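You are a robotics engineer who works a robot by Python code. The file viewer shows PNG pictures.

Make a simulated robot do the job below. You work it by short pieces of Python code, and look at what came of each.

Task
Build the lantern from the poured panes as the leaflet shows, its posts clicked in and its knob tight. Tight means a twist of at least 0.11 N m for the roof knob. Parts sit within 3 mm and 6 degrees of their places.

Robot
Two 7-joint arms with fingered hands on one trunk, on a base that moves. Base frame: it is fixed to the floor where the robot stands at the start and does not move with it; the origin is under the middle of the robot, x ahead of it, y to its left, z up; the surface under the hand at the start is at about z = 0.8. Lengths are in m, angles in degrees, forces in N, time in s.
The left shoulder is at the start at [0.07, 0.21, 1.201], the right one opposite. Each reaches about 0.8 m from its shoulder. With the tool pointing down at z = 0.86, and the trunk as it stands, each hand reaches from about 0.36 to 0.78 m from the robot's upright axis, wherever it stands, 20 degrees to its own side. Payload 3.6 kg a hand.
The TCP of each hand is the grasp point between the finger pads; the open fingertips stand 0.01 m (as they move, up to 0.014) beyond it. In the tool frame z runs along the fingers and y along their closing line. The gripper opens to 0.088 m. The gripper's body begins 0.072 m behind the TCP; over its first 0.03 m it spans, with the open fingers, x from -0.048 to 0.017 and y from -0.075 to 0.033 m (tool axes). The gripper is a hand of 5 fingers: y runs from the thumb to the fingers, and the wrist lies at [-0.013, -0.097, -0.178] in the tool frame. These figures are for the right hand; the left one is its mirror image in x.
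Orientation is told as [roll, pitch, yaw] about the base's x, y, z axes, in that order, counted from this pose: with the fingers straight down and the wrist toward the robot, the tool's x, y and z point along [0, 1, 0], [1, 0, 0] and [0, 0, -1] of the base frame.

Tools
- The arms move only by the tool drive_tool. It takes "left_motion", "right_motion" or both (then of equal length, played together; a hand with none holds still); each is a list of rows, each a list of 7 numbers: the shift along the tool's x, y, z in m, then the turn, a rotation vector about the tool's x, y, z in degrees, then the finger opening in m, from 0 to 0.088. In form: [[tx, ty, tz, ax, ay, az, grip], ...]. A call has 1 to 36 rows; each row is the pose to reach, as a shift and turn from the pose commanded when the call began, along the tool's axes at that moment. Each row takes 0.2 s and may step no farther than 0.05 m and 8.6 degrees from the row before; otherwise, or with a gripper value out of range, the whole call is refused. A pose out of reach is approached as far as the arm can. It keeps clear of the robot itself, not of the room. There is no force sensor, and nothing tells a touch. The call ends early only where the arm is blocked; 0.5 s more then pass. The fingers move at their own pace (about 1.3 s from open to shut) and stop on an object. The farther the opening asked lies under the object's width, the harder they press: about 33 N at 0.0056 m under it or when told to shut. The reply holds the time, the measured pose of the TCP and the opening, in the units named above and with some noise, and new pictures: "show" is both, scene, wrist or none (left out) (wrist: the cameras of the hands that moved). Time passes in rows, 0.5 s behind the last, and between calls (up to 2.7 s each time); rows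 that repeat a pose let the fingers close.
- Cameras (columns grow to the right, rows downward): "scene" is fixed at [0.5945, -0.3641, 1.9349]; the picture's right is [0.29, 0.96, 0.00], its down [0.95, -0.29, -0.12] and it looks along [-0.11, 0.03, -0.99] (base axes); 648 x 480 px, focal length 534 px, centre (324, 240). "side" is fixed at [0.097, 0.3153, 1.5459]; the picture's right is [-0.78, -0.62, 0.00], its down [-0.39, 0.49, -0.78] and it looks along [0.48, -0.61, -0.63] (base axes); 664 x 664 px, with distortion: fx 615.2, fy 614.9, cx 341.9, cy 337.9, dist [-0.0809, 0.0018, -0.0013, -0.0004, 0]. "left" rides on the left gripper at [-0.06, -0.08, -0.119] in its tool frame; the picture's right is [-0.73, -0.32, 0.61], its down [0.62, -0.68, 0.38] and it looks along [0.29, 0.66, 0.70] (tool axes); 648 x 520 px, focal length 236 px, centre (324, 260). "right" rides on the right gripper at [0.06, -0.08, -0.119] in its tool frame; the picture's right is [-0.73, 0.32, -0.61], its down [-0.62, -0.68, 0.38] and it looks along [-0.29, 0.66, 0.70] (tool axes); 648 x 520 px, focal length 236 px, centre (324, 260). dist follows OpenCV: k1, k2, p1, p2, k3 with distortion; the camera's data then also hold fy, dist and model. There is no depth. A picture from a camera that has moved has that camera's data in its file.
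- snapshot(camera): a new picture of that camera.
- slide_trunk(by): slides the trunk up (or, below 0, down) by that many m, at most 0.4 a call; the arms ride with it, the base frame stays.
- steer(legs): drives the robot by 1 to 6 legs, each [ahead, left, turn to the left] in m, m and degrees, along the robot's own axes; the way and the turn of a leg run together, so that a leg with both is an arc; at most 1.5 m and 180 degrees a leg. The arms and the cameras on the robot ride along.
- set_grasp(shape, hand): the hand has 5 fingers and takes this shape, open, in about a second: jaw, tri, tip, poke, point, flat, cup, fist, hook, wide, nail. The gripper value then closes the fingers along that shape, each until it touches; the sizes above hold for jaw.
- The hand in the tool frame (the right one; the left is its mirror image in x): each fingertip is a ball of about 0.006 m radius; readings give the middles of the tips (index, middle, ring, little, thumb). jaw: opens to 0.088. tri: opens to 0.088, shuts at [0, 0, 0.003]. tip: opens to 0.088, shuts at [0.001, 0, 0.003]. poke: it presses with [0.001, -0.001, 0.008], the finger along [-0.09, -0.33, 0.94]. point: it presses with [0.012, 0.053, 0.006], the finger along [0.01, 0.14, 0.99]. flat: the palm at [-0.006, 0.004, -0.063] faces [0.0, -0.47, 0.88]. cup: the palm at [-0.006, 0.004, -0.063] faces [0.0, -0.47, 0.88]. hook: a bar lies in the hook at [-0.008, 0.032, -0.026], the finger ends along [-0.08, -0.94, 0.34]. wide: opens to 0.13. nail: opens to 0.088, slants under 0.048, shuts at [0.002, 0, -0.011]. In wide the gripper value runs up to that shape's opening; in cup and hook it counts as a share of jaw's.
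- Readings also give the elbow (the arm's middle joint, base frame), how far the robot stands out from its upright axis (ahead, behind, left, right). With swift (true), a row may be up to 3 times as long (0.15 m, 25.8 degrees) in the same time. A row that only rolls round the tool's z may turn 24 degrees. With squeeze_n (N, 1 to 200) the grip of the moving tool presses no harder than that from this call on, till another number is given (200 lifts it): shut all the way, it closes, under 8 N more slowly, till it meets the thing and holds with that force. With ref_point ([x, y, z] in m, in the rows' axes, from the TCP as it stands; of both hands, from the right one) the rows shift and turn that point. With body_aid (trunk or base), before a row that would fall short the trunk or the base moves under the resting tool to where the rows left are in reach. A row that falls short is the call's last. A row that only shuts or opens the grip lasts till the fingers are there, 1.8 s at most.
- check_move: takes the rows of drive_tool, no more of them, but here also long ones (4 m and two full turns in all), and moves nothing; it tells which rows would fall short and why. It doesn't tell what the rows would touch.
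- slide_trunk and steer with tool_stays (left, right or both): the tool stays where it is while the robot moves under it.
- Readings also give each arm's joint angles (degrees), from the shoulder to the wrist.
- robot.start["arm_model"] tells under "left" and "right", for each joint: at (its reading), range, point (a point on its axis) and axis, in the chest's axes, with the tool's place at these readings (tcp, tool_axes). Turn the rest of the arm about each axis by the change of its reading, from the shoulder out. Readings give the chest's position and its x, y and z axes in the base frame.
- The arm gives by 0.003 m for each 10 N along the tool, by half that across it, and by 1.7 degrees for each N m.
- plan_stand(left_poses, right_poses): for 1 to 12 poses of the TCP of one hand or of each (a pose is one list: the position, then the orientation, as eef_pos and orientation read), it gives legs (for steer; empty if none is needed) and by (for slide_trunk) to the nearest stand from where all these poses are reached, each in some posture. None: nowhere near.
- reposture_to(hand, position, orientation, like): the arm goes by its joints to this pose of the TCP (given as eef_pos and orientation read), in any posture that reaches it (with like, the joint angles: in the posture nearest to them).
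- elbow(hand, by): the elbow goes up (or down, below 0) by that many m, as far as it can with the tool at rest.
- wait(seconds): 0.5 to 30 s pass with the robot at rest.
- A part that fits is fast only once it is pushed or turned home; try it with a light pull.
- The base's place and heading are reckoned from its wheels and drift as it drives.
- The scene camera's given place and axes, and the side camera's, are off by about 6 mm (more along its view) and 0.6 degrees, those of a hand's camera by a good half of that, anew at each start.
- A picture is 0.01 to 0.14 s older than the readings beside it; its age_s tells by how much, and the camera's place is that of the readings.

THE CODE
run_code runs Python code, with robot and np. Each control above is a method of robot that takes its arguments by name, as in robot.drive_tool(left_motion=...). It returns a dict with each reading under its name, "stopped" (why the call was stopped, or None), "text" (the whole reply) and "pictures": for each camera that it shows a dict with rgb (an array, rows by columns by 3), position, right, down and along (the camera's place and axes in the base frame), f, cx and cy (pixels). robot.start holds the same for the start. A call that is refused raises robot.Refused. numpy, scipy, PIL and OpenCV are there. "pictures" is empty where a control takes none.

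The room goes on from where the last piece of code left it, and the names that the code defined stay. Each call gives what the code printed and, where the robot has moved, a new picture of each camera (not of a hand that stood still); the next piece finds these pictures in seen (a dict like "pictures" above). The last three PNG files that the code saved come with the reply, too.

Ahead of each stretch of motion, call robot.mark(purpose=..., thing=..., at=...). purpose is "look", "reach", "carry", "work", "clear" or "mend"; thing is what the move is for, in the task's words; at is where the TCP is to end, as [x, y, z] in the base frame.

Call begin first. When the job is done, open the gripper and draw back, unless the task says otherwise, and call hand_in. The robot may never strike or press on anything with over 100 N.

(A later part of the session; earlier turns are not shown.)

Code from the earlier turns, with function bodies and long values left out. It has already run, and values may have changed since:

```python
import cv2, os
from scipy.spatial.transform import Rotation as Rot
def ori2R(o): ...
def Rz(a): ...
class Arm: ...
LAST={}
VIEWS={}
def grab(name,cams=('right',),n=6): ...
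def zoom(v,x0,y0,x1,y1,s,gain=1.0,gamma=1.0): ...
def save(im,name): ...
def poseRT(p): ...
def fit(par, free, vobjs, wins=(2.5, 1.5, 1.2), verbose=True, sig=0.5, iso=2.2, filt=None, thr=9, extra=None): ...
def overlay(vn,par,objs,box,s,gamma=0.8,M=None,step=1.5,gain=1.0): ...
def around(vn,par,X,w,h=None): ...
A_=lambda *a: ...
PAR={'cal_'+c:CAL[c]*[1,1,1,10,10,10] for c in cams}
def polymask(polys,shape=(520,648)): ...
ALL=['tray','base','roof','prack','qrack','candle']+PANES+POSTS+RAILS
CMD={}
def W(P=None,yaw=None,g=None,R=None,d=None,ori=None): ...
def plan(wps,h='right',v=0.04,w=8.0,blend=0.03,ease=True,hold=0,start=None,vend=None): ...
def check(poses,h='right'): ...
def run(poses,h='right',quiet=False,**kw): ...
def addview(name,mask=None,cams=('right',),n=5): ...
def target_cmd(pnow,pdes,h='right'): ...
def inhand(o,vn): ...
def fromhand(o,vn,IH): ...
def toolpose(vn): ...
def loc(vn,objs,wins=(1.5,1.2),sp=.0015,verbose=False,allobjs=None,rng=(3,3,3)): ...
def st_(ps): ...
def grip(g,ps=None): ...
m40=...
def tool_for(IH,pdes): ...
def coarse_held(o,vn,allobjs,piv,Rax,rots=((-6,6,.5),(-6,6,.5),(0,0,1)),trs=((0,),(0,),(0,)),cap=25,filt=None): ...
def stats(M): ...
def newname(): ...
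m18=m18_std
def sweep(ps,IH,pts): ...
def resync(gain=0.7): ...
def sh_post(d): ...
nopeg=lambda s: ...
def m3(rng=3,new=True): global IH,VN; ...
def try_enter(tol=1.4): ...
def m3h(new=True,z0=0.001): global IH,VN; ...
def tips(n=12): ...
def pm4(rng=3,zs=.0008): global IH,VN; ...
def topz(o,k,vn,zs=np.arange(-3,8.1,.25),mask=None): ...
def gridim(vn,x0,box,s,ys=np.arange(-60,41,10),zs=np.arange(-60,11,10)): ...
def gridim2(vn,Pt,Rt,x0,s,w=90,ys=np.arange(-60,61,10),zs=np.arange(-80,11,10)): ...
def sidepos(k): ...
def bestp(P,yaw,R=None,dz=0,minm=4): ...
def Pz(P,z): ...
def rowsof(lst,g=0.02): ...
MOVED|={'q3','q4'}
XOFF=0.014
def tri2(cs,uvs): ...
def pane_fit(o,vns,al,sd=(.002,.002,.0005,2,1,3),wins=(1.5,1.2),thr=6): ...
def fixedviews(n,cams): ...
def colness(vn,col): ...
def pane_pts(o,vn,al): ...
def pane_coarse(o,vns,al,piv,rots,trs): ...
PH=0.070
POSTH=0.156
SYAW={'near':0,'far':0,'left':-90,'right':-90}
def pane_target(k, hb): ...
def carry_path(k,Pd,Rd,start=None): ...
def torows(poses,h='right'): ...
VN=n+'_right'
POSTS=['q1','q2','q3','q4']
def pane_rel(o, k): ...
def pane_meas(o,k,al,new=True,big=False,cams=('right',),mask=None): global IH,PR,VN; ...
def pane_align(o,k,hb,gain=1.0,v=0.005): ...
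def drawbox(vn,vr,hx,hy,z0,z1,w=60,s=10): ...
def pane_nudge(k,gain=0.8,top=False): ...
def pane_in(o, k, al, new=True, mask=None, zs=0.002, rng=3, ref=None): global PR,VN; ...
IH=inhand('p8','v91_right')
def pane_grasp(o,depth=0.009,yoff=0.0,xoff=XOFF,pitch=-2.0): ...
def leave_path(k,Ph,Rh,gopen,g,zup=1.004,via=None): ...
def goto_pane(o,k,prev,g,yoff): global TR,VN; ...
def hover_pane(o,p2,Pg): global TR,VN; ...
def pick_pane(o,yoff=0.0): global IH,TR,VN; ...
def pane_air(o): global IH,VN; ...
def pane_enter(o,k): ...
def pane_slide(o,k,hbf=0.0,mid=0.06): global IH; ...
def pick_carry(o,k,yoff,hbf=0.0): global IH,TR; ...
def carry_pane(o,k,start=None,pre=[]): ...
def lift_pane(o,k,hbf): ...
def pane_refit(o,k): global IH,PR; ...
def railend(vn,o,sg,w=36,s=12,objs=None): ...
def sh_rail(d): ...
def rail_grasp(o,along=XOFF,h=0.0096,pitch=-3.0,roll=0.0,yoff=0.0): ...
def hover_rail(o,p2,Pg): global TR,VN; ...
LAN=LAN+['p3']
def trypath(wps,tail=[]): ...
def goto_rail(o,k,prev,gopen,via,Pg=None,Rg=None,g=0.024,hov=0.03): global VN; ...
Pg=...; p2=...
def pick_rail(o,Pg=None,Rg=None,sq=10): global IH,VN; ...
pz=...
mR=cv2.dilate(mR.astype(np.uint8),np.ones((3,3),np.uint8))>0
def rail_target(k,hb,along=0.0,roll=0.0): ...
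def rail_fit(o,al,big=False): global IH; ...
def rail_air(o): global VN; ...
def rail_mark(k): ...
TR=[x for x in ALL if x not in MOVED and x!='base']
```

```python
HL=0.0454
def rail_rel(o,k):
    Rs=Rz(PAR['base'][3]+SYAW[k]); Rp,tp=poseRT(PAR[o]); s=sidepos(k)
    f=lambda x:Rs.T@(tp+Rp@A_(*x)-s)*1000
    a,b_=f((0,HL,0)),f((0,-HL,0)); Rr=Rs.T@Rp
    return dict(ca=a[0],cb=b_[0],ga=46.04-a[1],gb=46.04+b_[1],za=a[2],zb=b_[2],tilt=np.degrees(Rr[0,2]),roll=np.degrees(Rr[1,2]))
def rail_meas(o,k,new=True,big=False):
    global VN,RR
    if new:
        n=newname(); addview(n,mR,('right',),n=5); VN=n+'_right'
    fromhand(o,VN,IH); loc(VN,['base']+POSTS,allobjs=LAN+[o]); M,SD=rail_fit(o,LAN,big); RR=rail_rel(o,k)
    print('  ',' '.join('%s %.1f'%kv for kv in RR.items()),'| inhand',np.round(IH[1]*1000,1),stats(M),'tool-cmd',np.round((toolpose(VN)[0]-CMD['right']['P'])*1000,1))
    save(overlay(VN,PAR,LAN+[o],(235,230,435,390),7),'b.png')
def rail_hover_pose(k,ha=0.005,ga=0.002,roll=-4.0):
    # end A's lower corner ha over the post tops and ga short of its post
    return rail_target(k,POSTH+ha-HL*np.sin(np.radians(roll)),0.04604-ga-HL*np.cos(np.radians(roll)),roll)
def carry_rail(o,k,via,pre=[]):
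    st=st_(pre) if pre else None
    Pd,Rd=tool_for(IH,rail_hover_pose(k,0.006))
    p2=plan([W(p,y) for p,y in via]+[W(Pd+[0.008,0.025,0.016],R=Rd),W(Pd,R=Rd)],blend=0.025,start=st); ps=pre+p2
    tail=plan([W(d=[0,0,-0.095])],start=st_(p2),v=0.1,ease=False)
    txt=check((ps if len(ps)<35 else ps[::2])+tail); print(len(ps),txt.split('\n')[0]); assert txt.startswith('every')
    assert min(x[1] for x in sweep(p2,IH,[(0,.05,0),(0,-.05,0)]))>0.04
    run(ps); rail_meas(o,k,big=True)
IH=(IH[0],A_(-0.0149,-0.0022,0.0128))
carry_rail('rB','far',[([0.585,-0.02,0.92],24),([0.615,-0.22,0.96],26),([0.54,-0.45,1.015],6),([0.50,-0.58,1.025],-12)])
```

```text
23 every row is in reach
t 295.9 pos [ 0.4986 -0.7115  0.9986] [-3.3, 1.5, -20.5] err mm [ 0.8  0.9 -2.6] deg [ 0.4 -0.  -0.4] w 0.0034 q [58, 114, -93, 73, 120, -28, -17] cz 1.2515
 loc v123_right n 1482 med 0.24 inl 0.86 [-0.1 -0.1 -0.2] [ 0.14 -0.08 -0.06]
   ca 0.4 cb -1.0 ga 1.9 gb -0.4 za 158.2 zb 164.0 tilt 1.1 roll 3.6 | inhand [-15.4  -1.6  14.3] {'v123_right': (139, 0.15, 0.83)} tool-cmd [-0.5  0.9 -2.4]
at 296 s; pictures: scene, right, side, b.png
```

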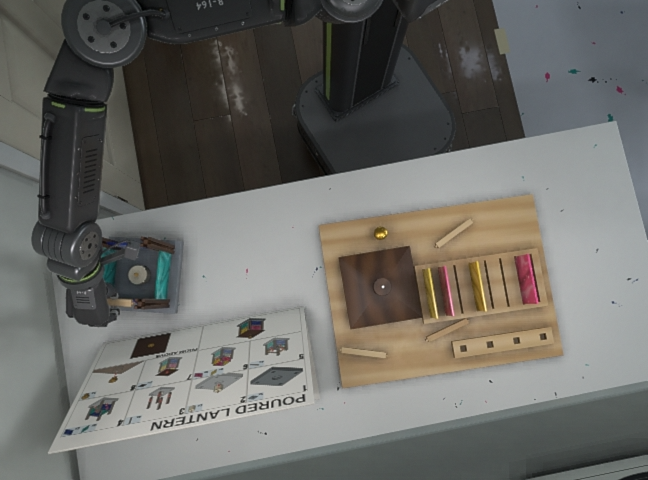

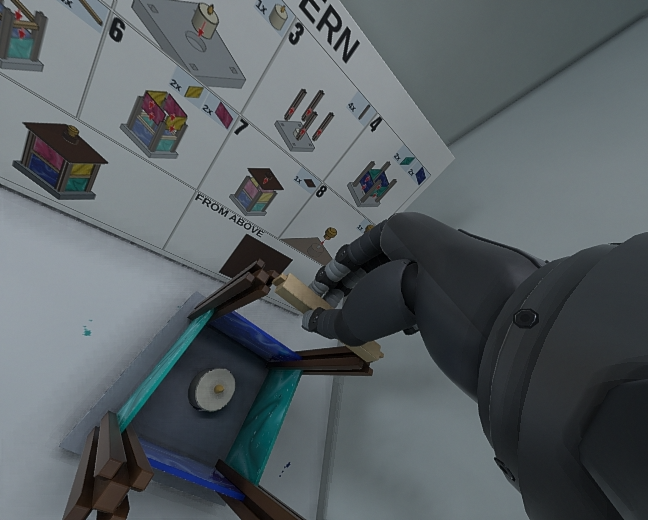

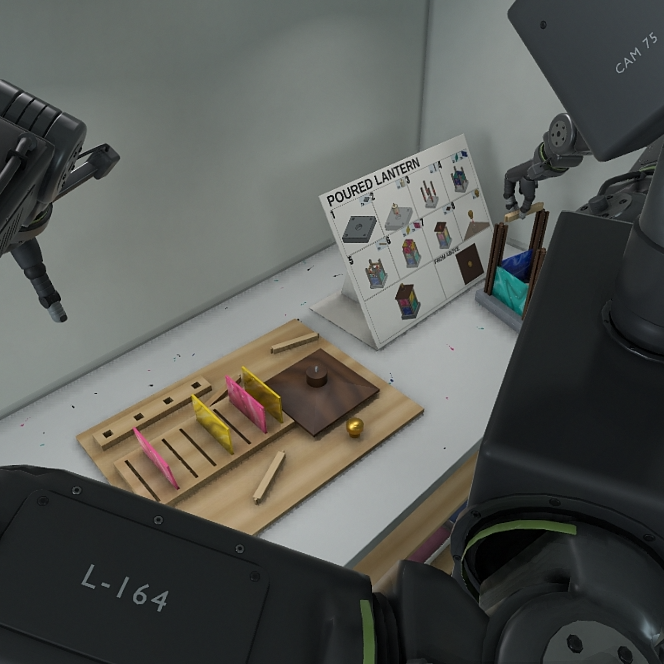

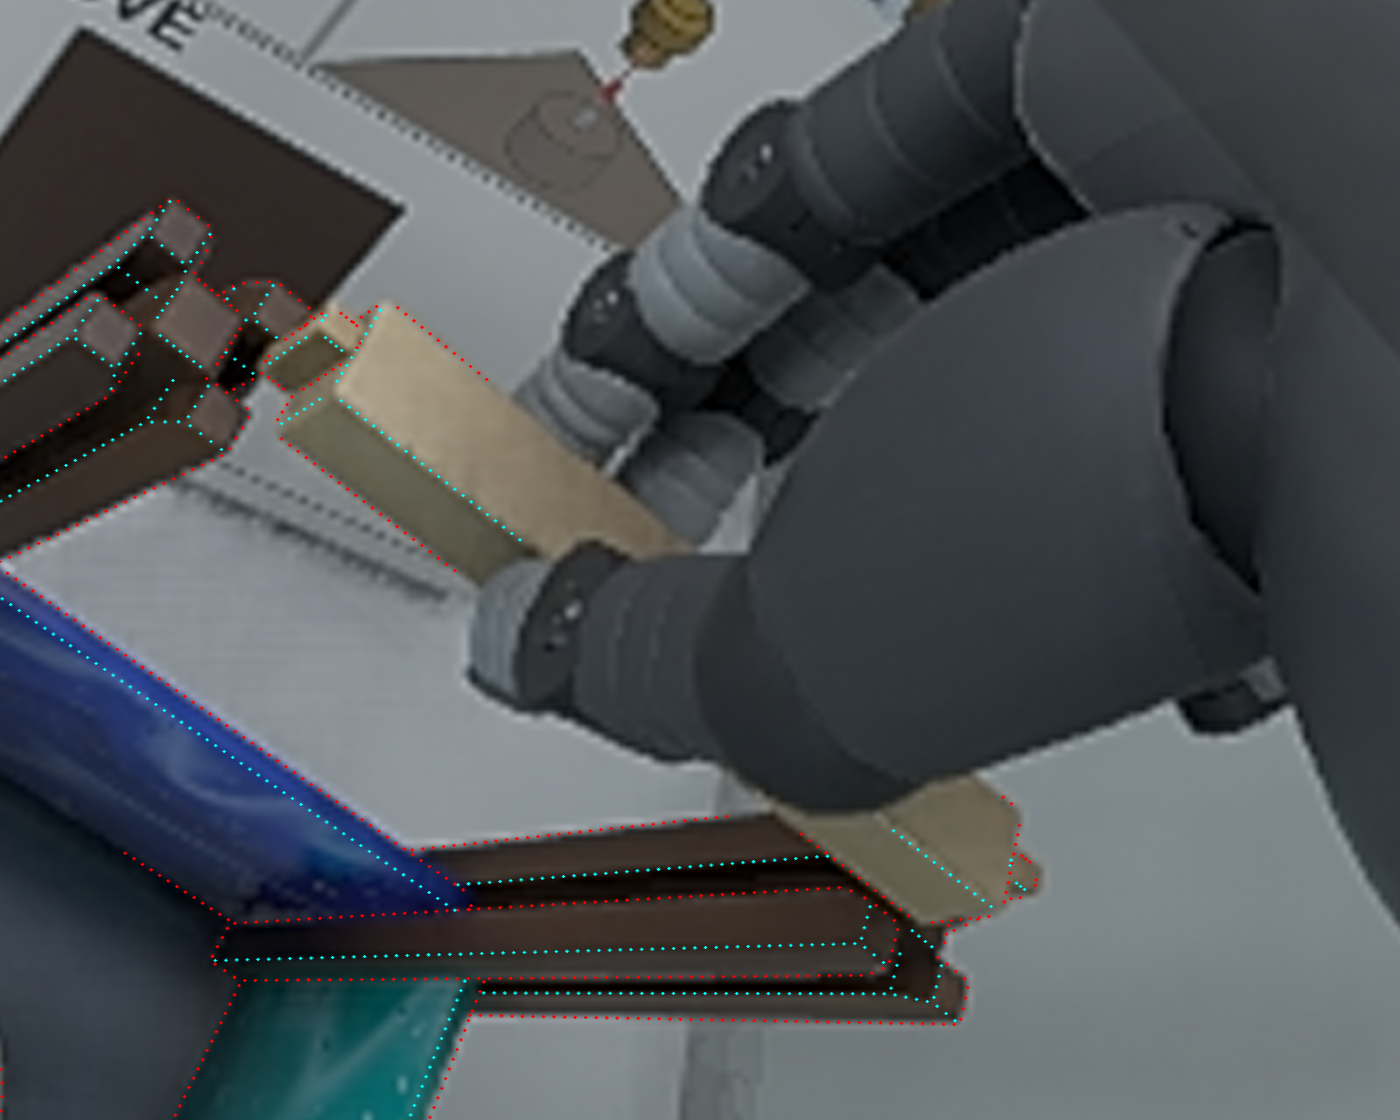

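```python
n=VN[:-6]; grab(n,('side','scene'),8); vs=fixedviews(n,['side','scene'])
v=vs[0]; VIEWS[v]['mask']=polymask([[(560,205),(664,205),(664,664),(470,664),(530,310)],[(500,100),(664,100),(664,205),(545,203),(530,211),(503,211)]],(664,664))
pv=PAR['v_'+v].copy()
M,SD=fit(PAR,{'v_'+v:([0,1],None,[.002,.002])},{v:(['q1','q2','base'],LAN+['rB'])},wins=(1.5,1.2),verbose=False,thr=6); print(stats(M),(PAR['v_'+v]-pv)*1000)
M,SD=fit(PAR,{'rB':(range(6),None,[.002,.002,.002,2,2,3]),'d_rail':([0,1,2,4],None,[.0005]*4)},{x:(['rB'],LAN+['rB']) for x in (VN,v)},wins=(1.5,1.2,1.2),verbose=False,thr=6,iso=1.8)
print(stats(M),np.round(PAR['d_rail']*1000,2),np.round(SD['d_rail']*1000,2),np.round(inhand('rB',VN)[1]*1000,1),rail_rel('rB','far'))
save(np.hstack([overlay(v,PAR,LAN+['rB'],around(v,PAR,PAR['rB'][:3],70),10),overlay(vs[1],PAR,LAN+['rB'],around(vs[1],PAR,PAR['rB'][:3],70),10)]),'a.png')
```

```text
{'v123_side': (465, 0.15, 0.86)} [0.0391 0.0519 0.     0.     0.     0.    ]
{'v123_right': (150, 0.13, 0.94), 'v123_side': (46, 0.2, 0.87)} [45.06  5.77 11.24  1.55 49.22  0.1  11.6 ] [0.29 0.08 0.17 0.29] [-14.5  -3.   12.1] {'ca': np.float64(-1.4686497775393181), 'cb': np.float64(-1.836785103312749), 'ga': np.float64(0.8119314754971043), 'gb': np.float64(0.5625596040651004), 'za': np.float64(161.32107062404776), 'zb': np.float64(165.4460103649753), 'tilt': np.float64(2.1901527803383303), 'roll': np.float64(2.5921299277320675)}
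at 296 s; pictures: a.png
```

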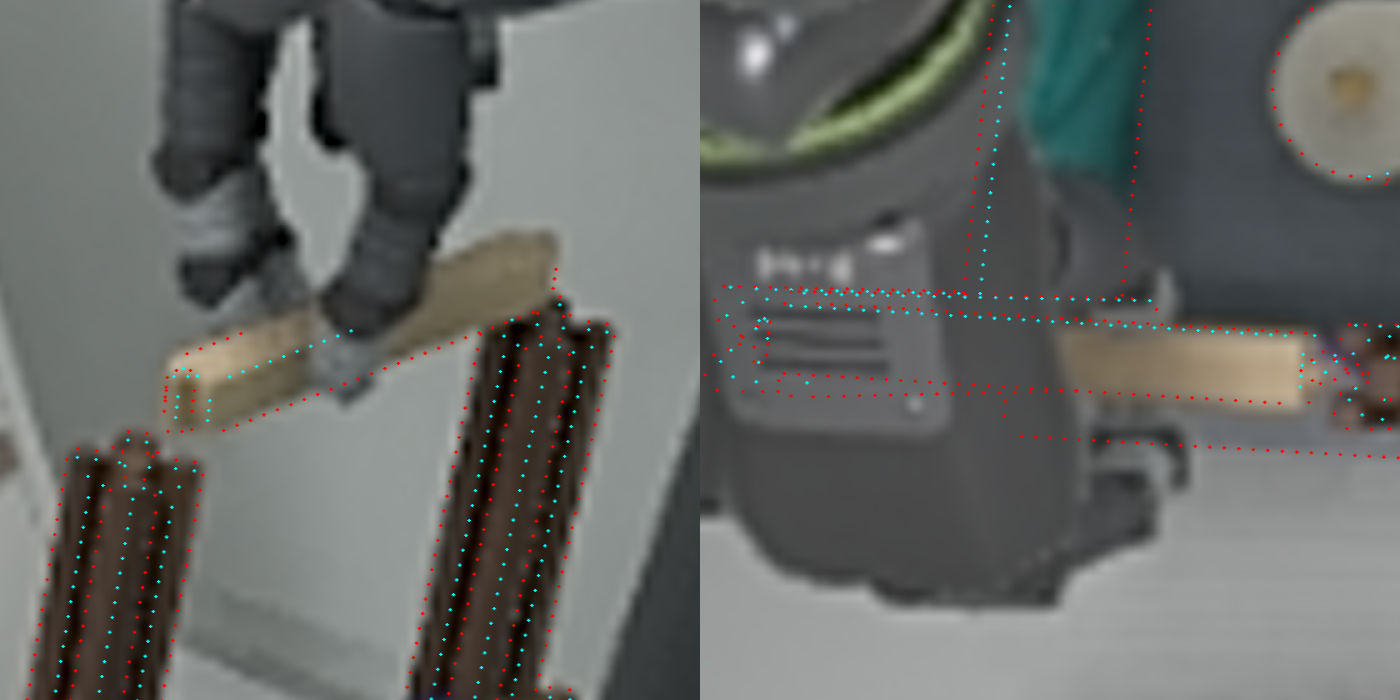

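```python
PAR['d_rail']=A_(0.0451,0.0058,0.0114,0.00155,0.04924,0.0001,0.0113); HL=0.0452
IH=inhand('rB',VN); IH=(IH[0],A_(-0.0146,-0.0026,0.0124)); IHR=IH
def rail_fit(o,al,big=False):
    global IH
    fromhand(o,VN,IH); Pt,Rt=toolpose(VN); Rp,tp=poseRT(PAR[o]); piv=Pt+Rt@A_(0,-.001,.003); a=2 if big else 1
    coarse_held(o,VN,al+[o],piv,Rp,rots=((-2*a,2*a,1),(-3*a,3*a,3),(-2*a,2*a,1)),trs=(np.arange(-1.5*a,1.6*a,.75),(-.75,0,.75),(0,)))
    def ex(par):
        Rp,tp=poseRT(par[o]); Ri=Rt.T@Rp; ti=Rt.T@(tp-Pt)
        z0=(ti-Ri[:,1]*(ti[0]/Ri[0,1]))[2]; zr=(IHR[1]-IHR[0][:,1]*(IHR[1][0]/IHR[0][0,1]))[2]
        return [(z0-zr)/0.00025]
    M,SD=fit(PAR,{o:(range(6),None,[.001,.0007,.0007,2,1.0,3])},{VN:([o],al+[o])},wins=(1.5,1.2,1.2),verbose=False,thr=6,iso=1.8,extra=ex); IH=inhand(o,VN)
    return M,SD
rail_meas('rB','far',new=False)
def rail_move(o,pdes,n,tr_gain=1.0):
    P,R=target_cmd(PAR[o],pdes); return W(P,R=R)
w1=rail_move('rB',rail_hover_pose('far',0.002,0.002,-5.0),1)
ps=plan([w1],v=0.003,w=1.5,ease=False); ps+=plan([W(d=[0,0,-0.0062])],v=0.0021,ease=False,start=st_(ps))
run(ps); rail_meas('rB','far')
```

```text
loc v123_right n 1481 med 0.24 inl 0.86 [-0.1 -0.1 -0.2] [ 0.14 -0.08 -0.06]
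   ca -1.2 cb -1.6 ga 1.1 gb 0.6 za 161.0 zb 165.1 tilt 1.7 roll 2.6 | inhand [-14.6  -2.8  12.4] {'v123_right': (146, 0.16, 0.9)} tool-cmd [-0.5  0.9 -2.4]
t 297.5 pos [ 0.4965 -0.7124  0.9914] [-5.7, -0.3, -20.1] err mm [-2.1  0.4 -2. ] deg [ 0.4 -0.1 -0.3] w 0.0034 q [57, 114, -94, 75, 118, -23, -15] cz 1.2515
 loc v124_right n 1526 med 0.23 inl 0.81 [ 0.1  1.1 -0.3] [ 0.23 -0.07 -0.08]
   ca -0.4 cb -0.3 ga 2.8 gb -1.0 za 152.7 zb 157.9 tilt -0.4 roll 3.3 | inhand [-14.6  -2.6  12.8] {'v124_right': (155, 0.13, 0.94)} tool-cmd [-1.3  0.1 -2.5]
at 298 s; pictures: scene, right, side, b.png
```

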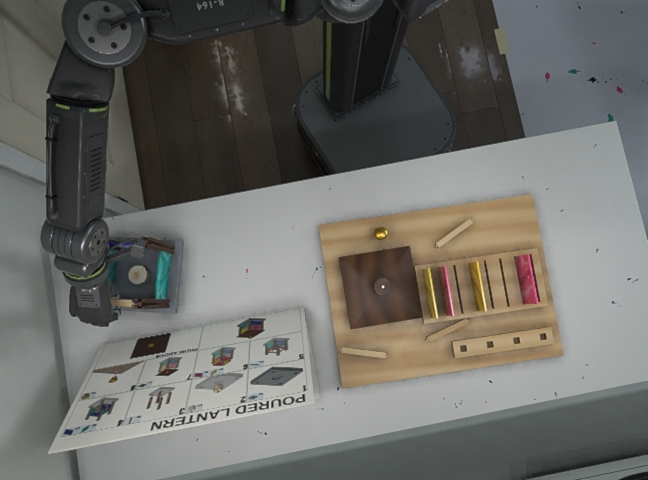

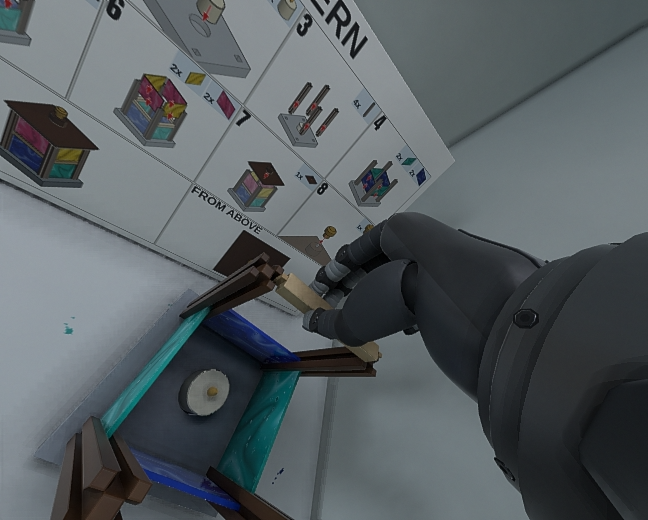

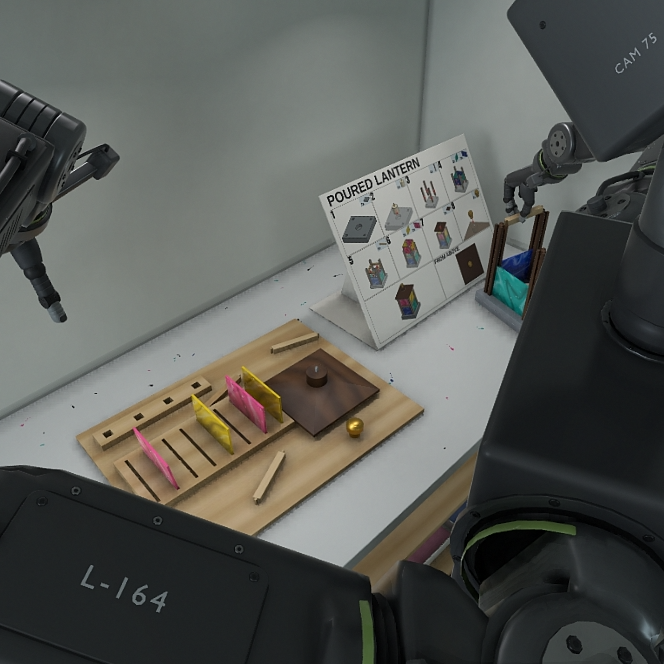

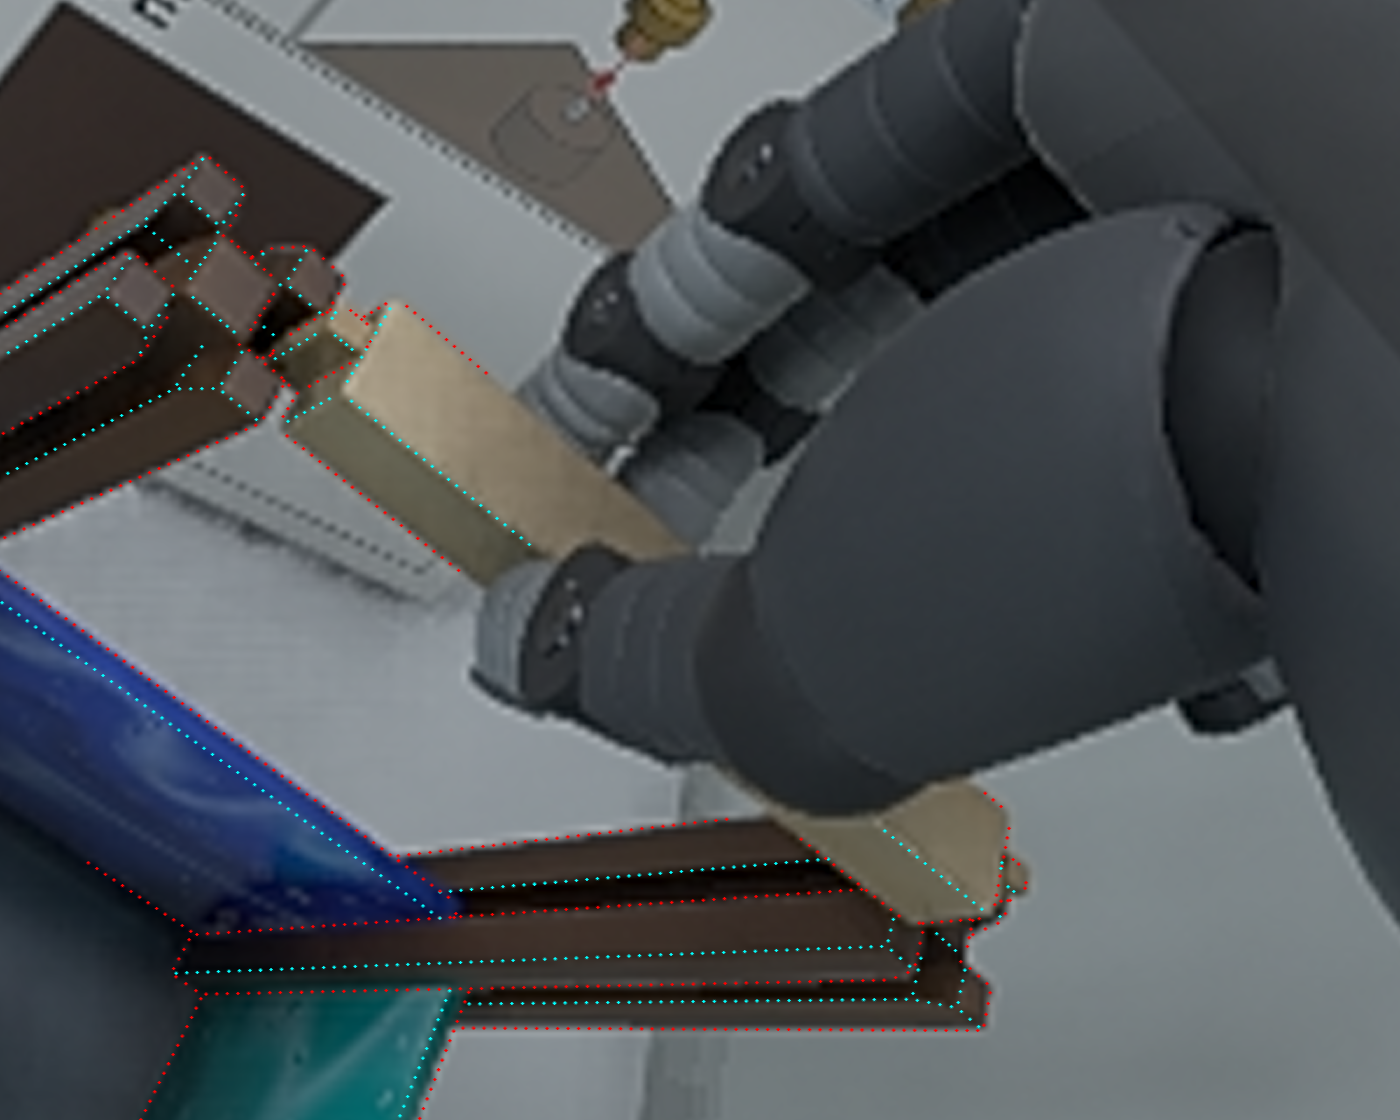

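```python
def sideR(k): return Rz(PAR['base'][3]+SYAW[k])
d=sideR('far')@A_(0.3,RR['ga']-0.3,-0.2)*1e-3
run(plan([W(d=d)],v=0.0014,ease=False)); rail_meas('rB','far')
```

```text
t 298.8 pos [ 0.4971 -0.7112  0.9895] [-5.7, -0.3, -20.1] err mm [-2.7 -0.7 -3.7] deg [ 0.4 -0.1 -0.3] w 0.0034 q [56, 114, -94, 76, 118, -22, -15] cz 1.2515
 loc v125_right n 1521 med 0.26 inl 0.80 [-1.5  0.8  0.9] [ 0.1  -0.08 -0.22]
   ca -0.4 cb -1.5 ga 1.2 gb 0.8 za 150.1 zb 158.2 tilt -0.6 roll 5.2 | inhand [-15.   -2.7  12.3] {'v125_right': (142, 0.14, 0.95)} tool-cmd [-2.2 -0.2 -4. ]
at 299 s; pictures: scene, side, b.png
```

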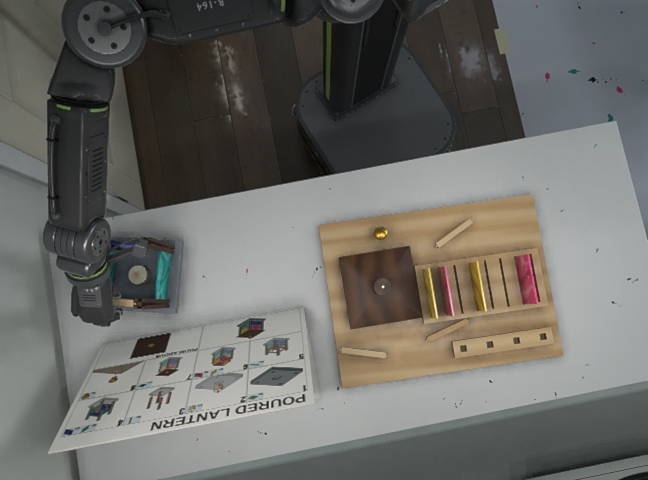

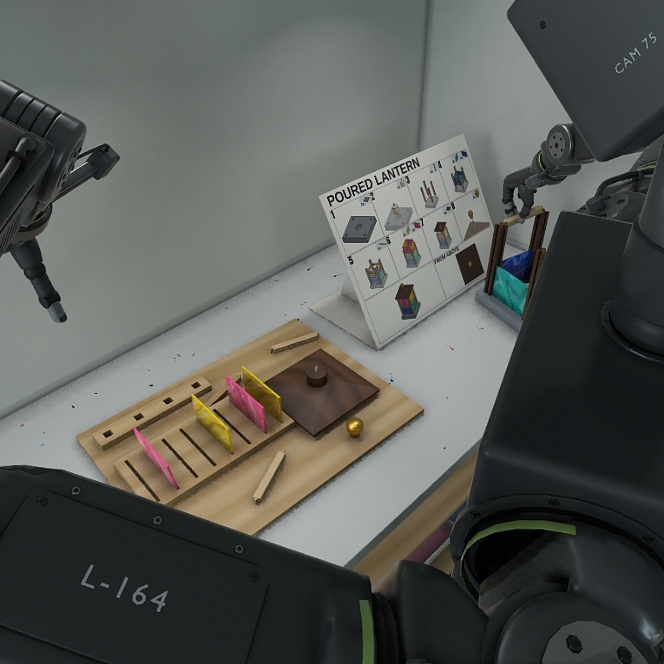

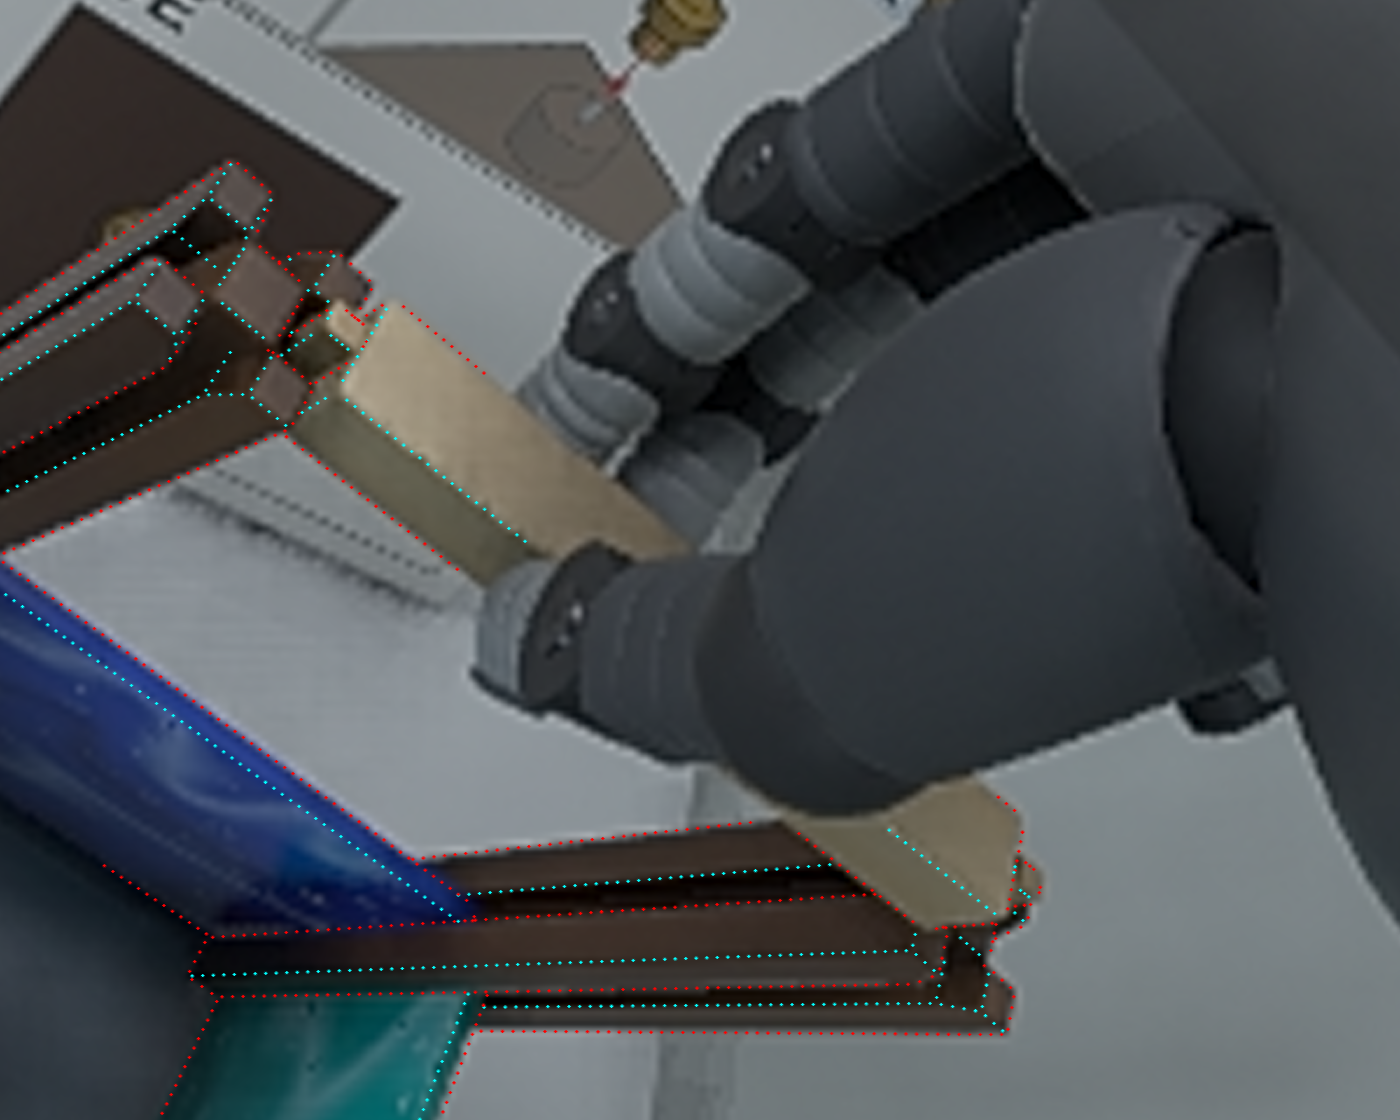

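```python
def rail_level(o,k,ang,dz,dal=0.0,dac=0.0):
    Rp,tp=poseRT(PAR[o]); A0=tp+Rp@A_(0,HL,0.004); Rs=sideR(k); D=Rot.from_rotvec(Rs[:,0]*np.radians(ang)).as_matrix(); c=CMD['right']
    return W(D@(c['P']-A0)+A0+Rs@A_(dac,dal,dz),R=D@c['R'])
ps=plan([rail_level('rB','far',4.2,-0.002,0.0004,0.0005)],v=0.002,w=1.1,ease=False)
run(ps); rail_meas('rB','far')
```

```text
t 300.3 pos [ 0.4985 -0.7114  0.9857] [-1.7, -0.2, -19.9] err mm [-1.5 -0.1 -3.4] deg [ 0.2  0.1 -0.1] w 0.0046 q [64, 113, -99, 72, 125, -27, -23] cz 1.2515
 loc v126_right n 1404 med 0.23 inl 0.84 [-1.9  0.9 -1.7] [ 0.17 -0.05 -0.12]
   ca -0.6 cb -0.1 ga 0.8 gb 1.0 za 146.8 zb 151.6 tilt 0.8 roll 3.1 | inhand [-14.5  -2.8  11.9] {'v126_right': (115, 0.14, 0.77)} tool-cmd [-2.3 -0.5 -4.1]
at 300 s; pictures: scene, right, side, b.png
```

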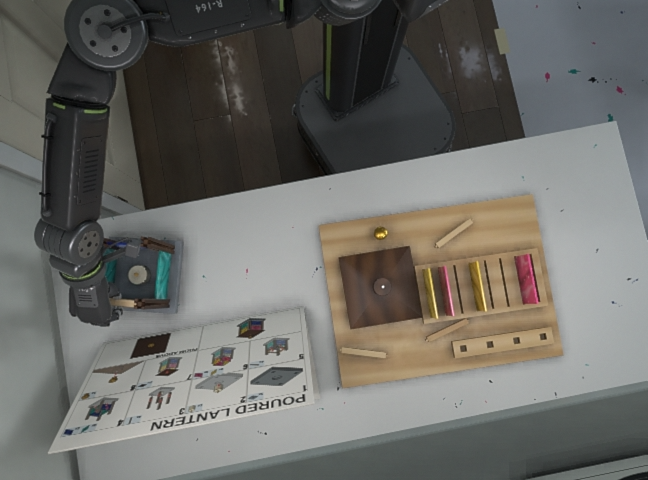

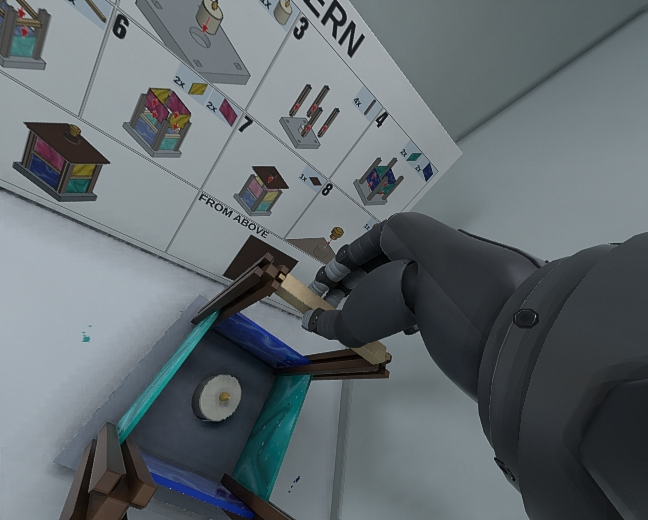

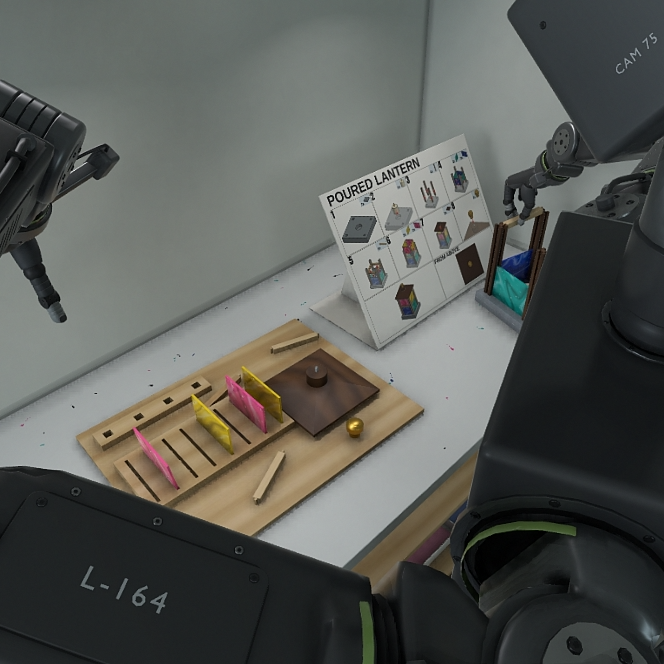

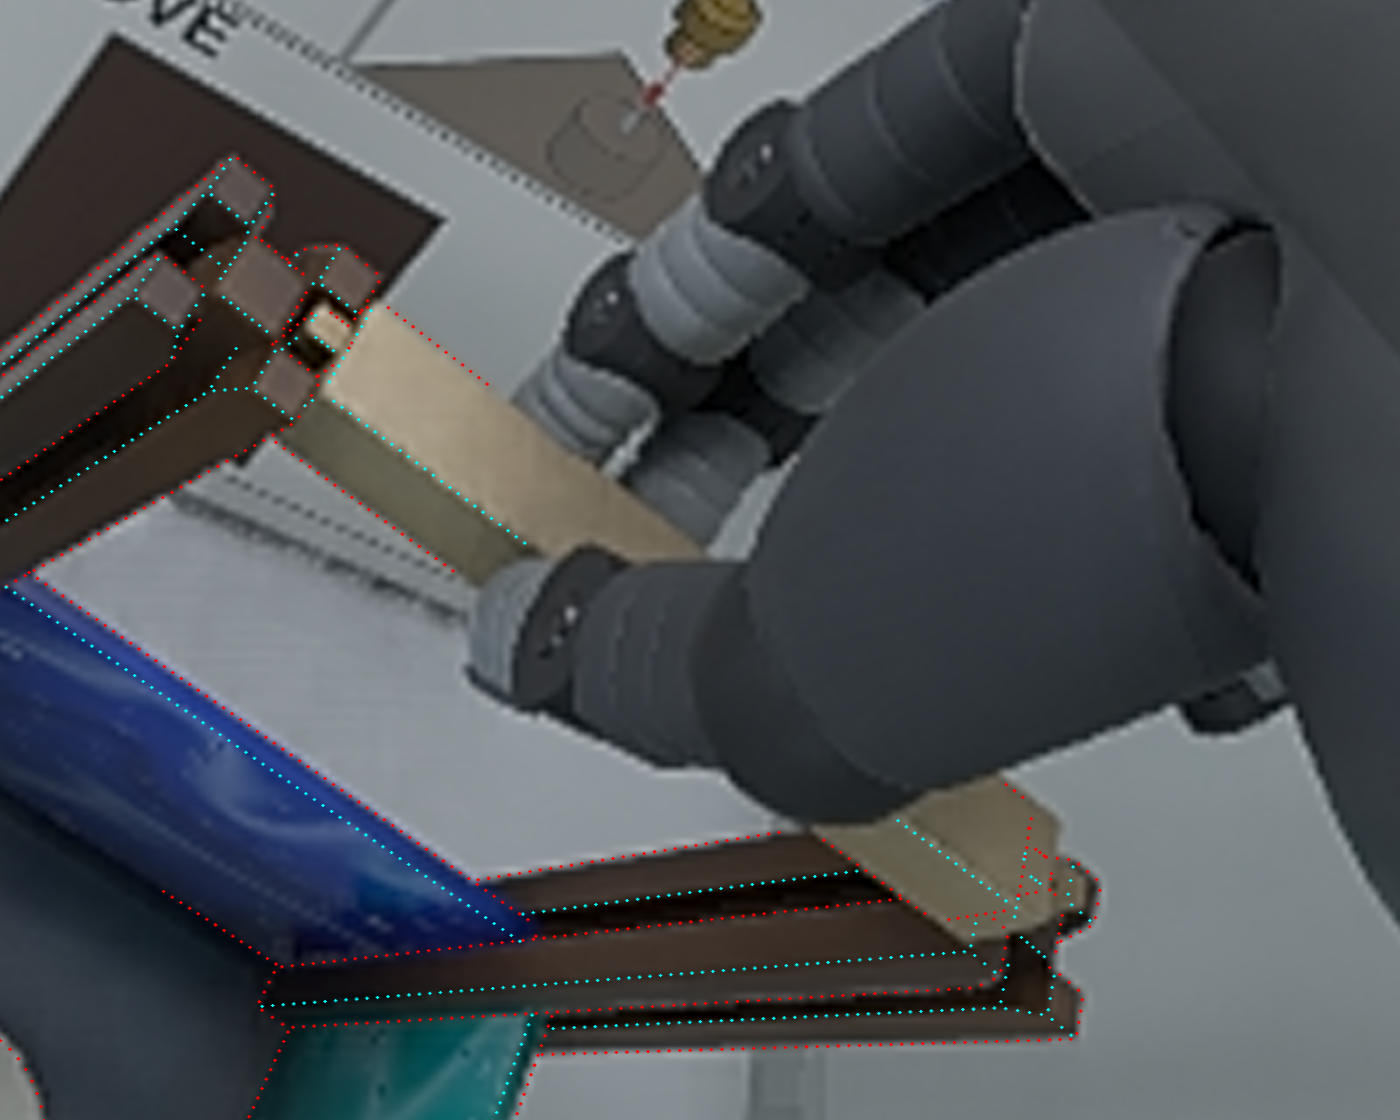

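```python
n=VN[:-6]; grab(n,('side','scene'),8); vs=fixedviews(n,['side','scene']); v=vs[0]; PAR['v_'+v]=PAR['v_v123_side'].copy()
VIEWS[v]['mask']=polymask([[(560,205),(664,205),(664,664),(470,664),(530,310)],[(500,100),(664,100),(664,205),(533,205),(528,221),(514,222),(503,216)]],(664,664))
Rp,tp=poseRT(PAR['rB']); A0=tp+Rp@A_(0,HL,0.006)
print(coarse_held('rB',VN,LAN+['rB'],A0,Rp,rots=((-6,2,.3),(-3,3,3),(-2,2,.4)),trs=((-.5,0,.5),(-.5,0,.5),(0,))))
M,SD=fit(PAR,{'rB':(range(6),None,[.001,.001,.001,2,2,3])},{x:(['rB'],LAN+['rB']) for x in (VN,)},wins=(1.5,1.2,1.2),verbose=False,thr=6,iso=1.8)
print(stats(M),np.round(inhand('rB',VN)[1]*1000,1),{k:round(float(x),1) for k,x in rail_rel('rB','far').items()})
save(np.hstack([overlay(VN,PAR,LAN+['rB'],(255,250,305,300),14),overlay(VN,PAR,LAN+['rB'],(350,330,400,380),14)]),'a.png')
save(np.hstack([zoom(VIEWS[VN],255,250,305,300,14,1.3,.7),zoom(VIEWS[VN],350,330,400,380,14,1.3,.7)]),'c.png')
save(np.hstack([overlay(v,PAR,LAN+['rB'],around(v,PAR,PAR['rB'][:3],60),12),zoom(VIEWS[v],*around(v,PAR,PAR['rB'][:3],60),12,1.2,.7)]),'b.png')
```

```text
(array([-2.7   ,  0.    , -1.6   ,  0.    , -0.0005,  0.    ]), np.float64(18.91504579231791))
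{'v126_right': (144, 0.12, 0.81)} [-15.1  -3.9   9.9] {'ca': -0.4, 'cb': -2.6, 'ga': 1.5, 'gb': 0.7, 'za': 146.5, 'zb': 155.9, 'tilt': 0.8, 'roll': 6.0}
at 300 s; pictures: a.png, c.png, b.png
```

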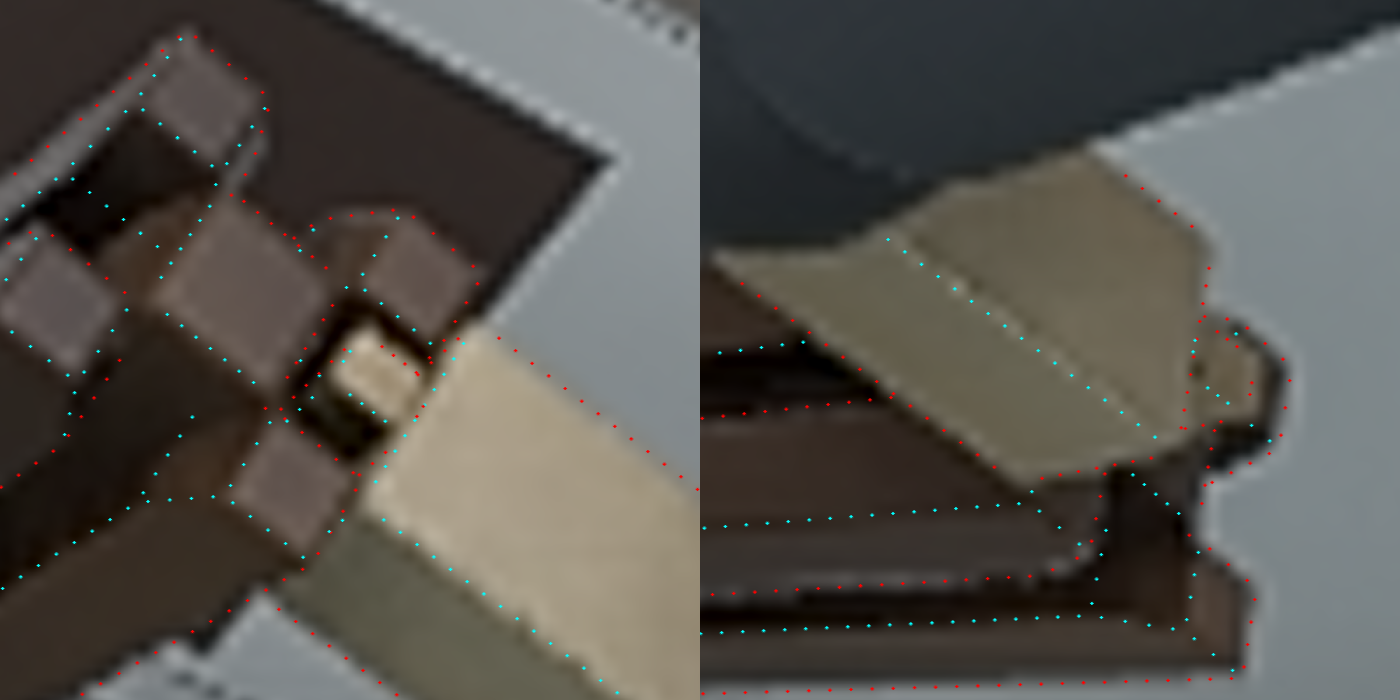

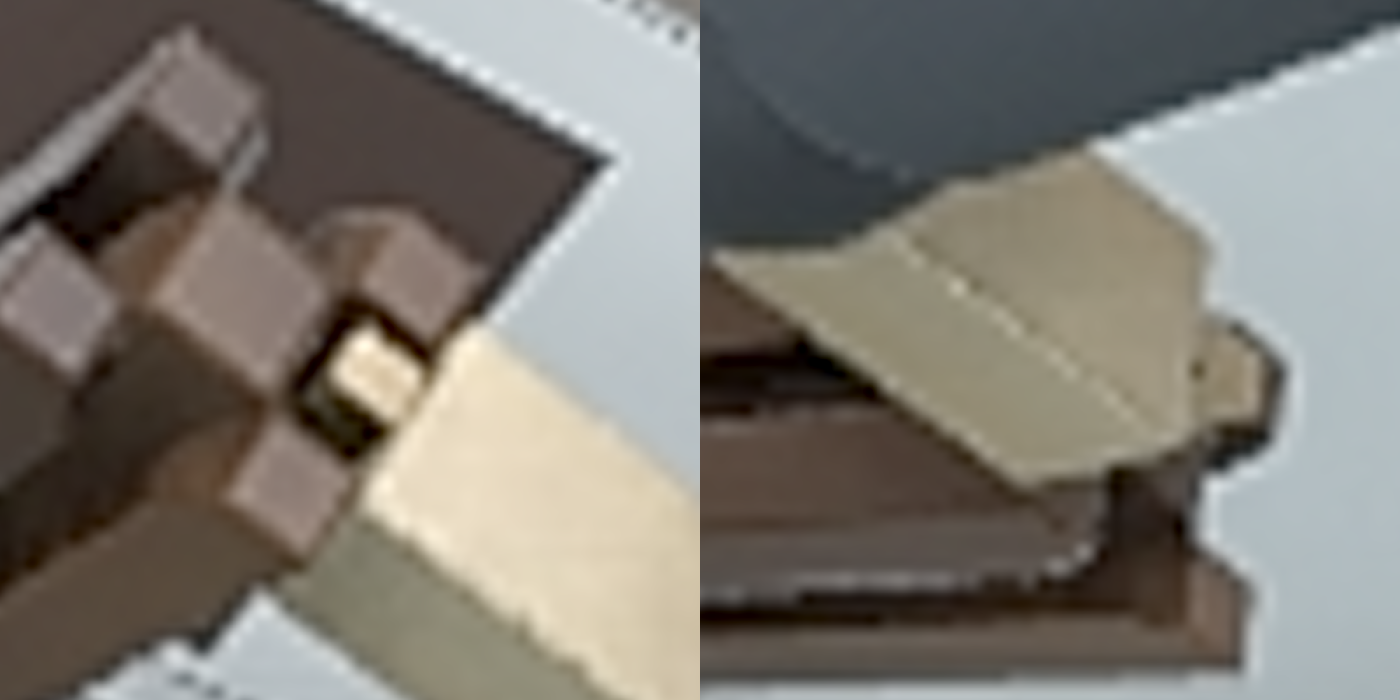

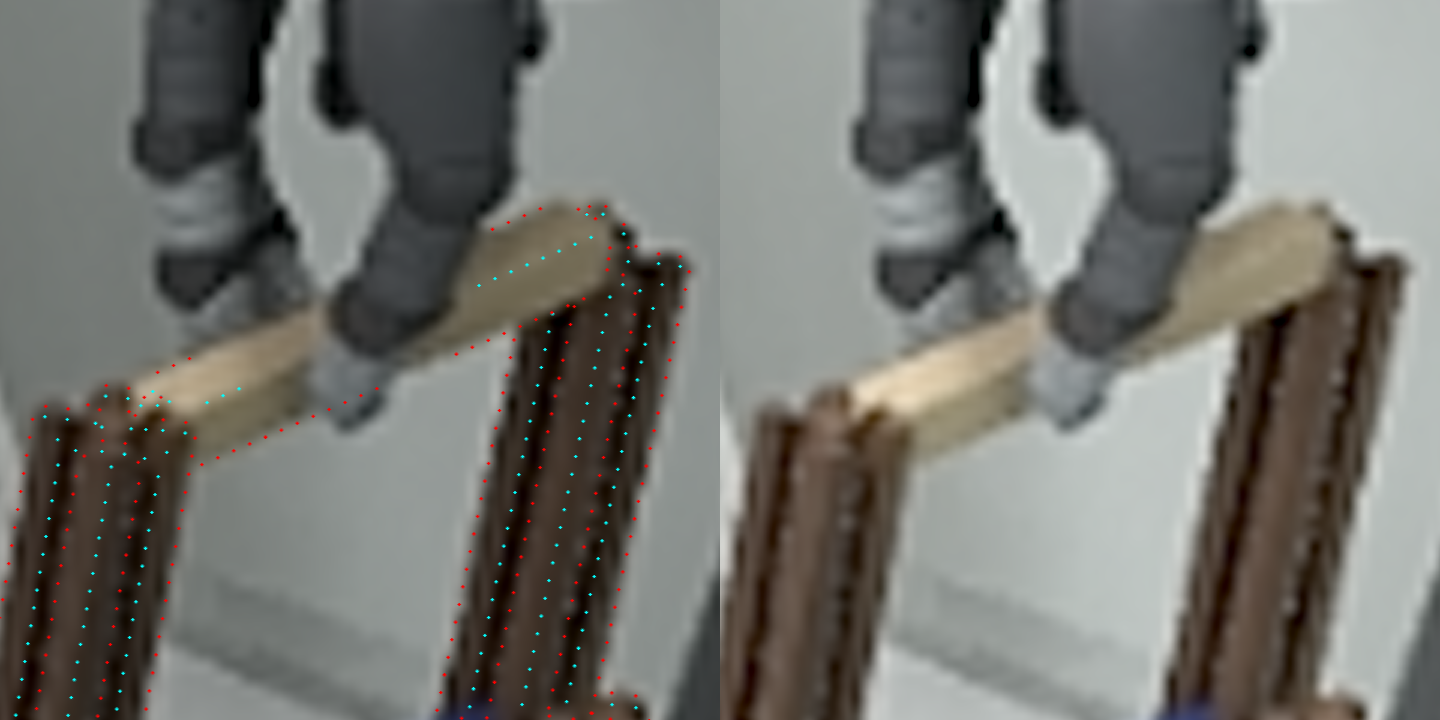

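```python
IH=inhand('rB',VN)
def rail_swing(o,k,yaw,roll,d):
    Rp,tp=poseRT(PAR[o]); A0=tp+Rp@A_(0,HL,0.004); Rs=sideR(k); D=Rot.from_rotvec(Rs@np.radians([roll,0,yaw])).as_matrix(); c=CMD['right']
    return W(D@(c['P']-A0)+A0+Rs@A_(*d)*1e-3,R=D@c['R'])
ps=plan([rail_swing('rB','far',1.7,-0.4,(0.3,0.5,0.3)),rail_swing('rB','far',1.7,2.6,(0.3,0.5,0.3))],v=0.002,w=1.0,ease=False,blend=0)
run(ps)
def rail_fit(o,al,big=False):
    global IH
    fromhand(o,VN,IH); Pt,Rt=toolpose(VN); Rp,tp=poseRT(PAR[o]); piv=Pt+Rt@A_(0,-.001,.003); a=2 if big else 1
    coarse_held(o,VN,al+[o],piv,Rp,rots=((-4.5,4.5,.5),(-3*a,3*a,3),(-2*a,2*a,.5)),trs=(np.arange(-1.5,1.6,.75),(-.6,0,.6),(0,)))
    def ex(par):
        Rp,tp=poseRT(par[o]); Ri=Rt.T@Rp; ti=Rt.T@(tp-Pt)
        z0=(ti-Ri[:,1]*(ti[0]/Ri[0,1]))[2]; zr=(IHR[1]-IHR[0][:,1]*(IHR[1][0]/IHR[0][0,1]))[2]
        return [(z0-zr)/0.0005]
    M,SD=fit(PAR,{o:(range(6),None,[.001,.0007,.0007,2,2.0,3])},{VN:([o],al+[o])},wins=(1.5,1.2,1.2),verbose=False,thr=6,iso=1.8,extra=ex); IH=inhand(o,VN)
    return M,SD
rail_meas('rB','far')
```

```text
t 301.6 pos [ 0.499  -0.7131  0.9848] [0.7, -0.2, -18.4] err mm [-2.1 -1.4 -3.3] deg [ 0.   0.2 -0.3] w 0.0033 q [70, 112, -102, 68, 129, -31, -29] cz 1.2515
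 loc v127_right n 1314 med 0.21 inl 0.86 [-1.   0.3  0.1] [ 0.05 -0.01 -0.13]
   ca 0.3 cb 0.6 ga 1.0 gb 0.7 za 147.9 zb 149.1 tilt 0.2 roll 0.7 | inhand [-15.3  -3.7  11.4] {'v127_right': (149, 0.15, 0.85)} tool-cmd [-2.1 -0.5 -3.6]
at 302 s; pictures: scene, side, b.png
```

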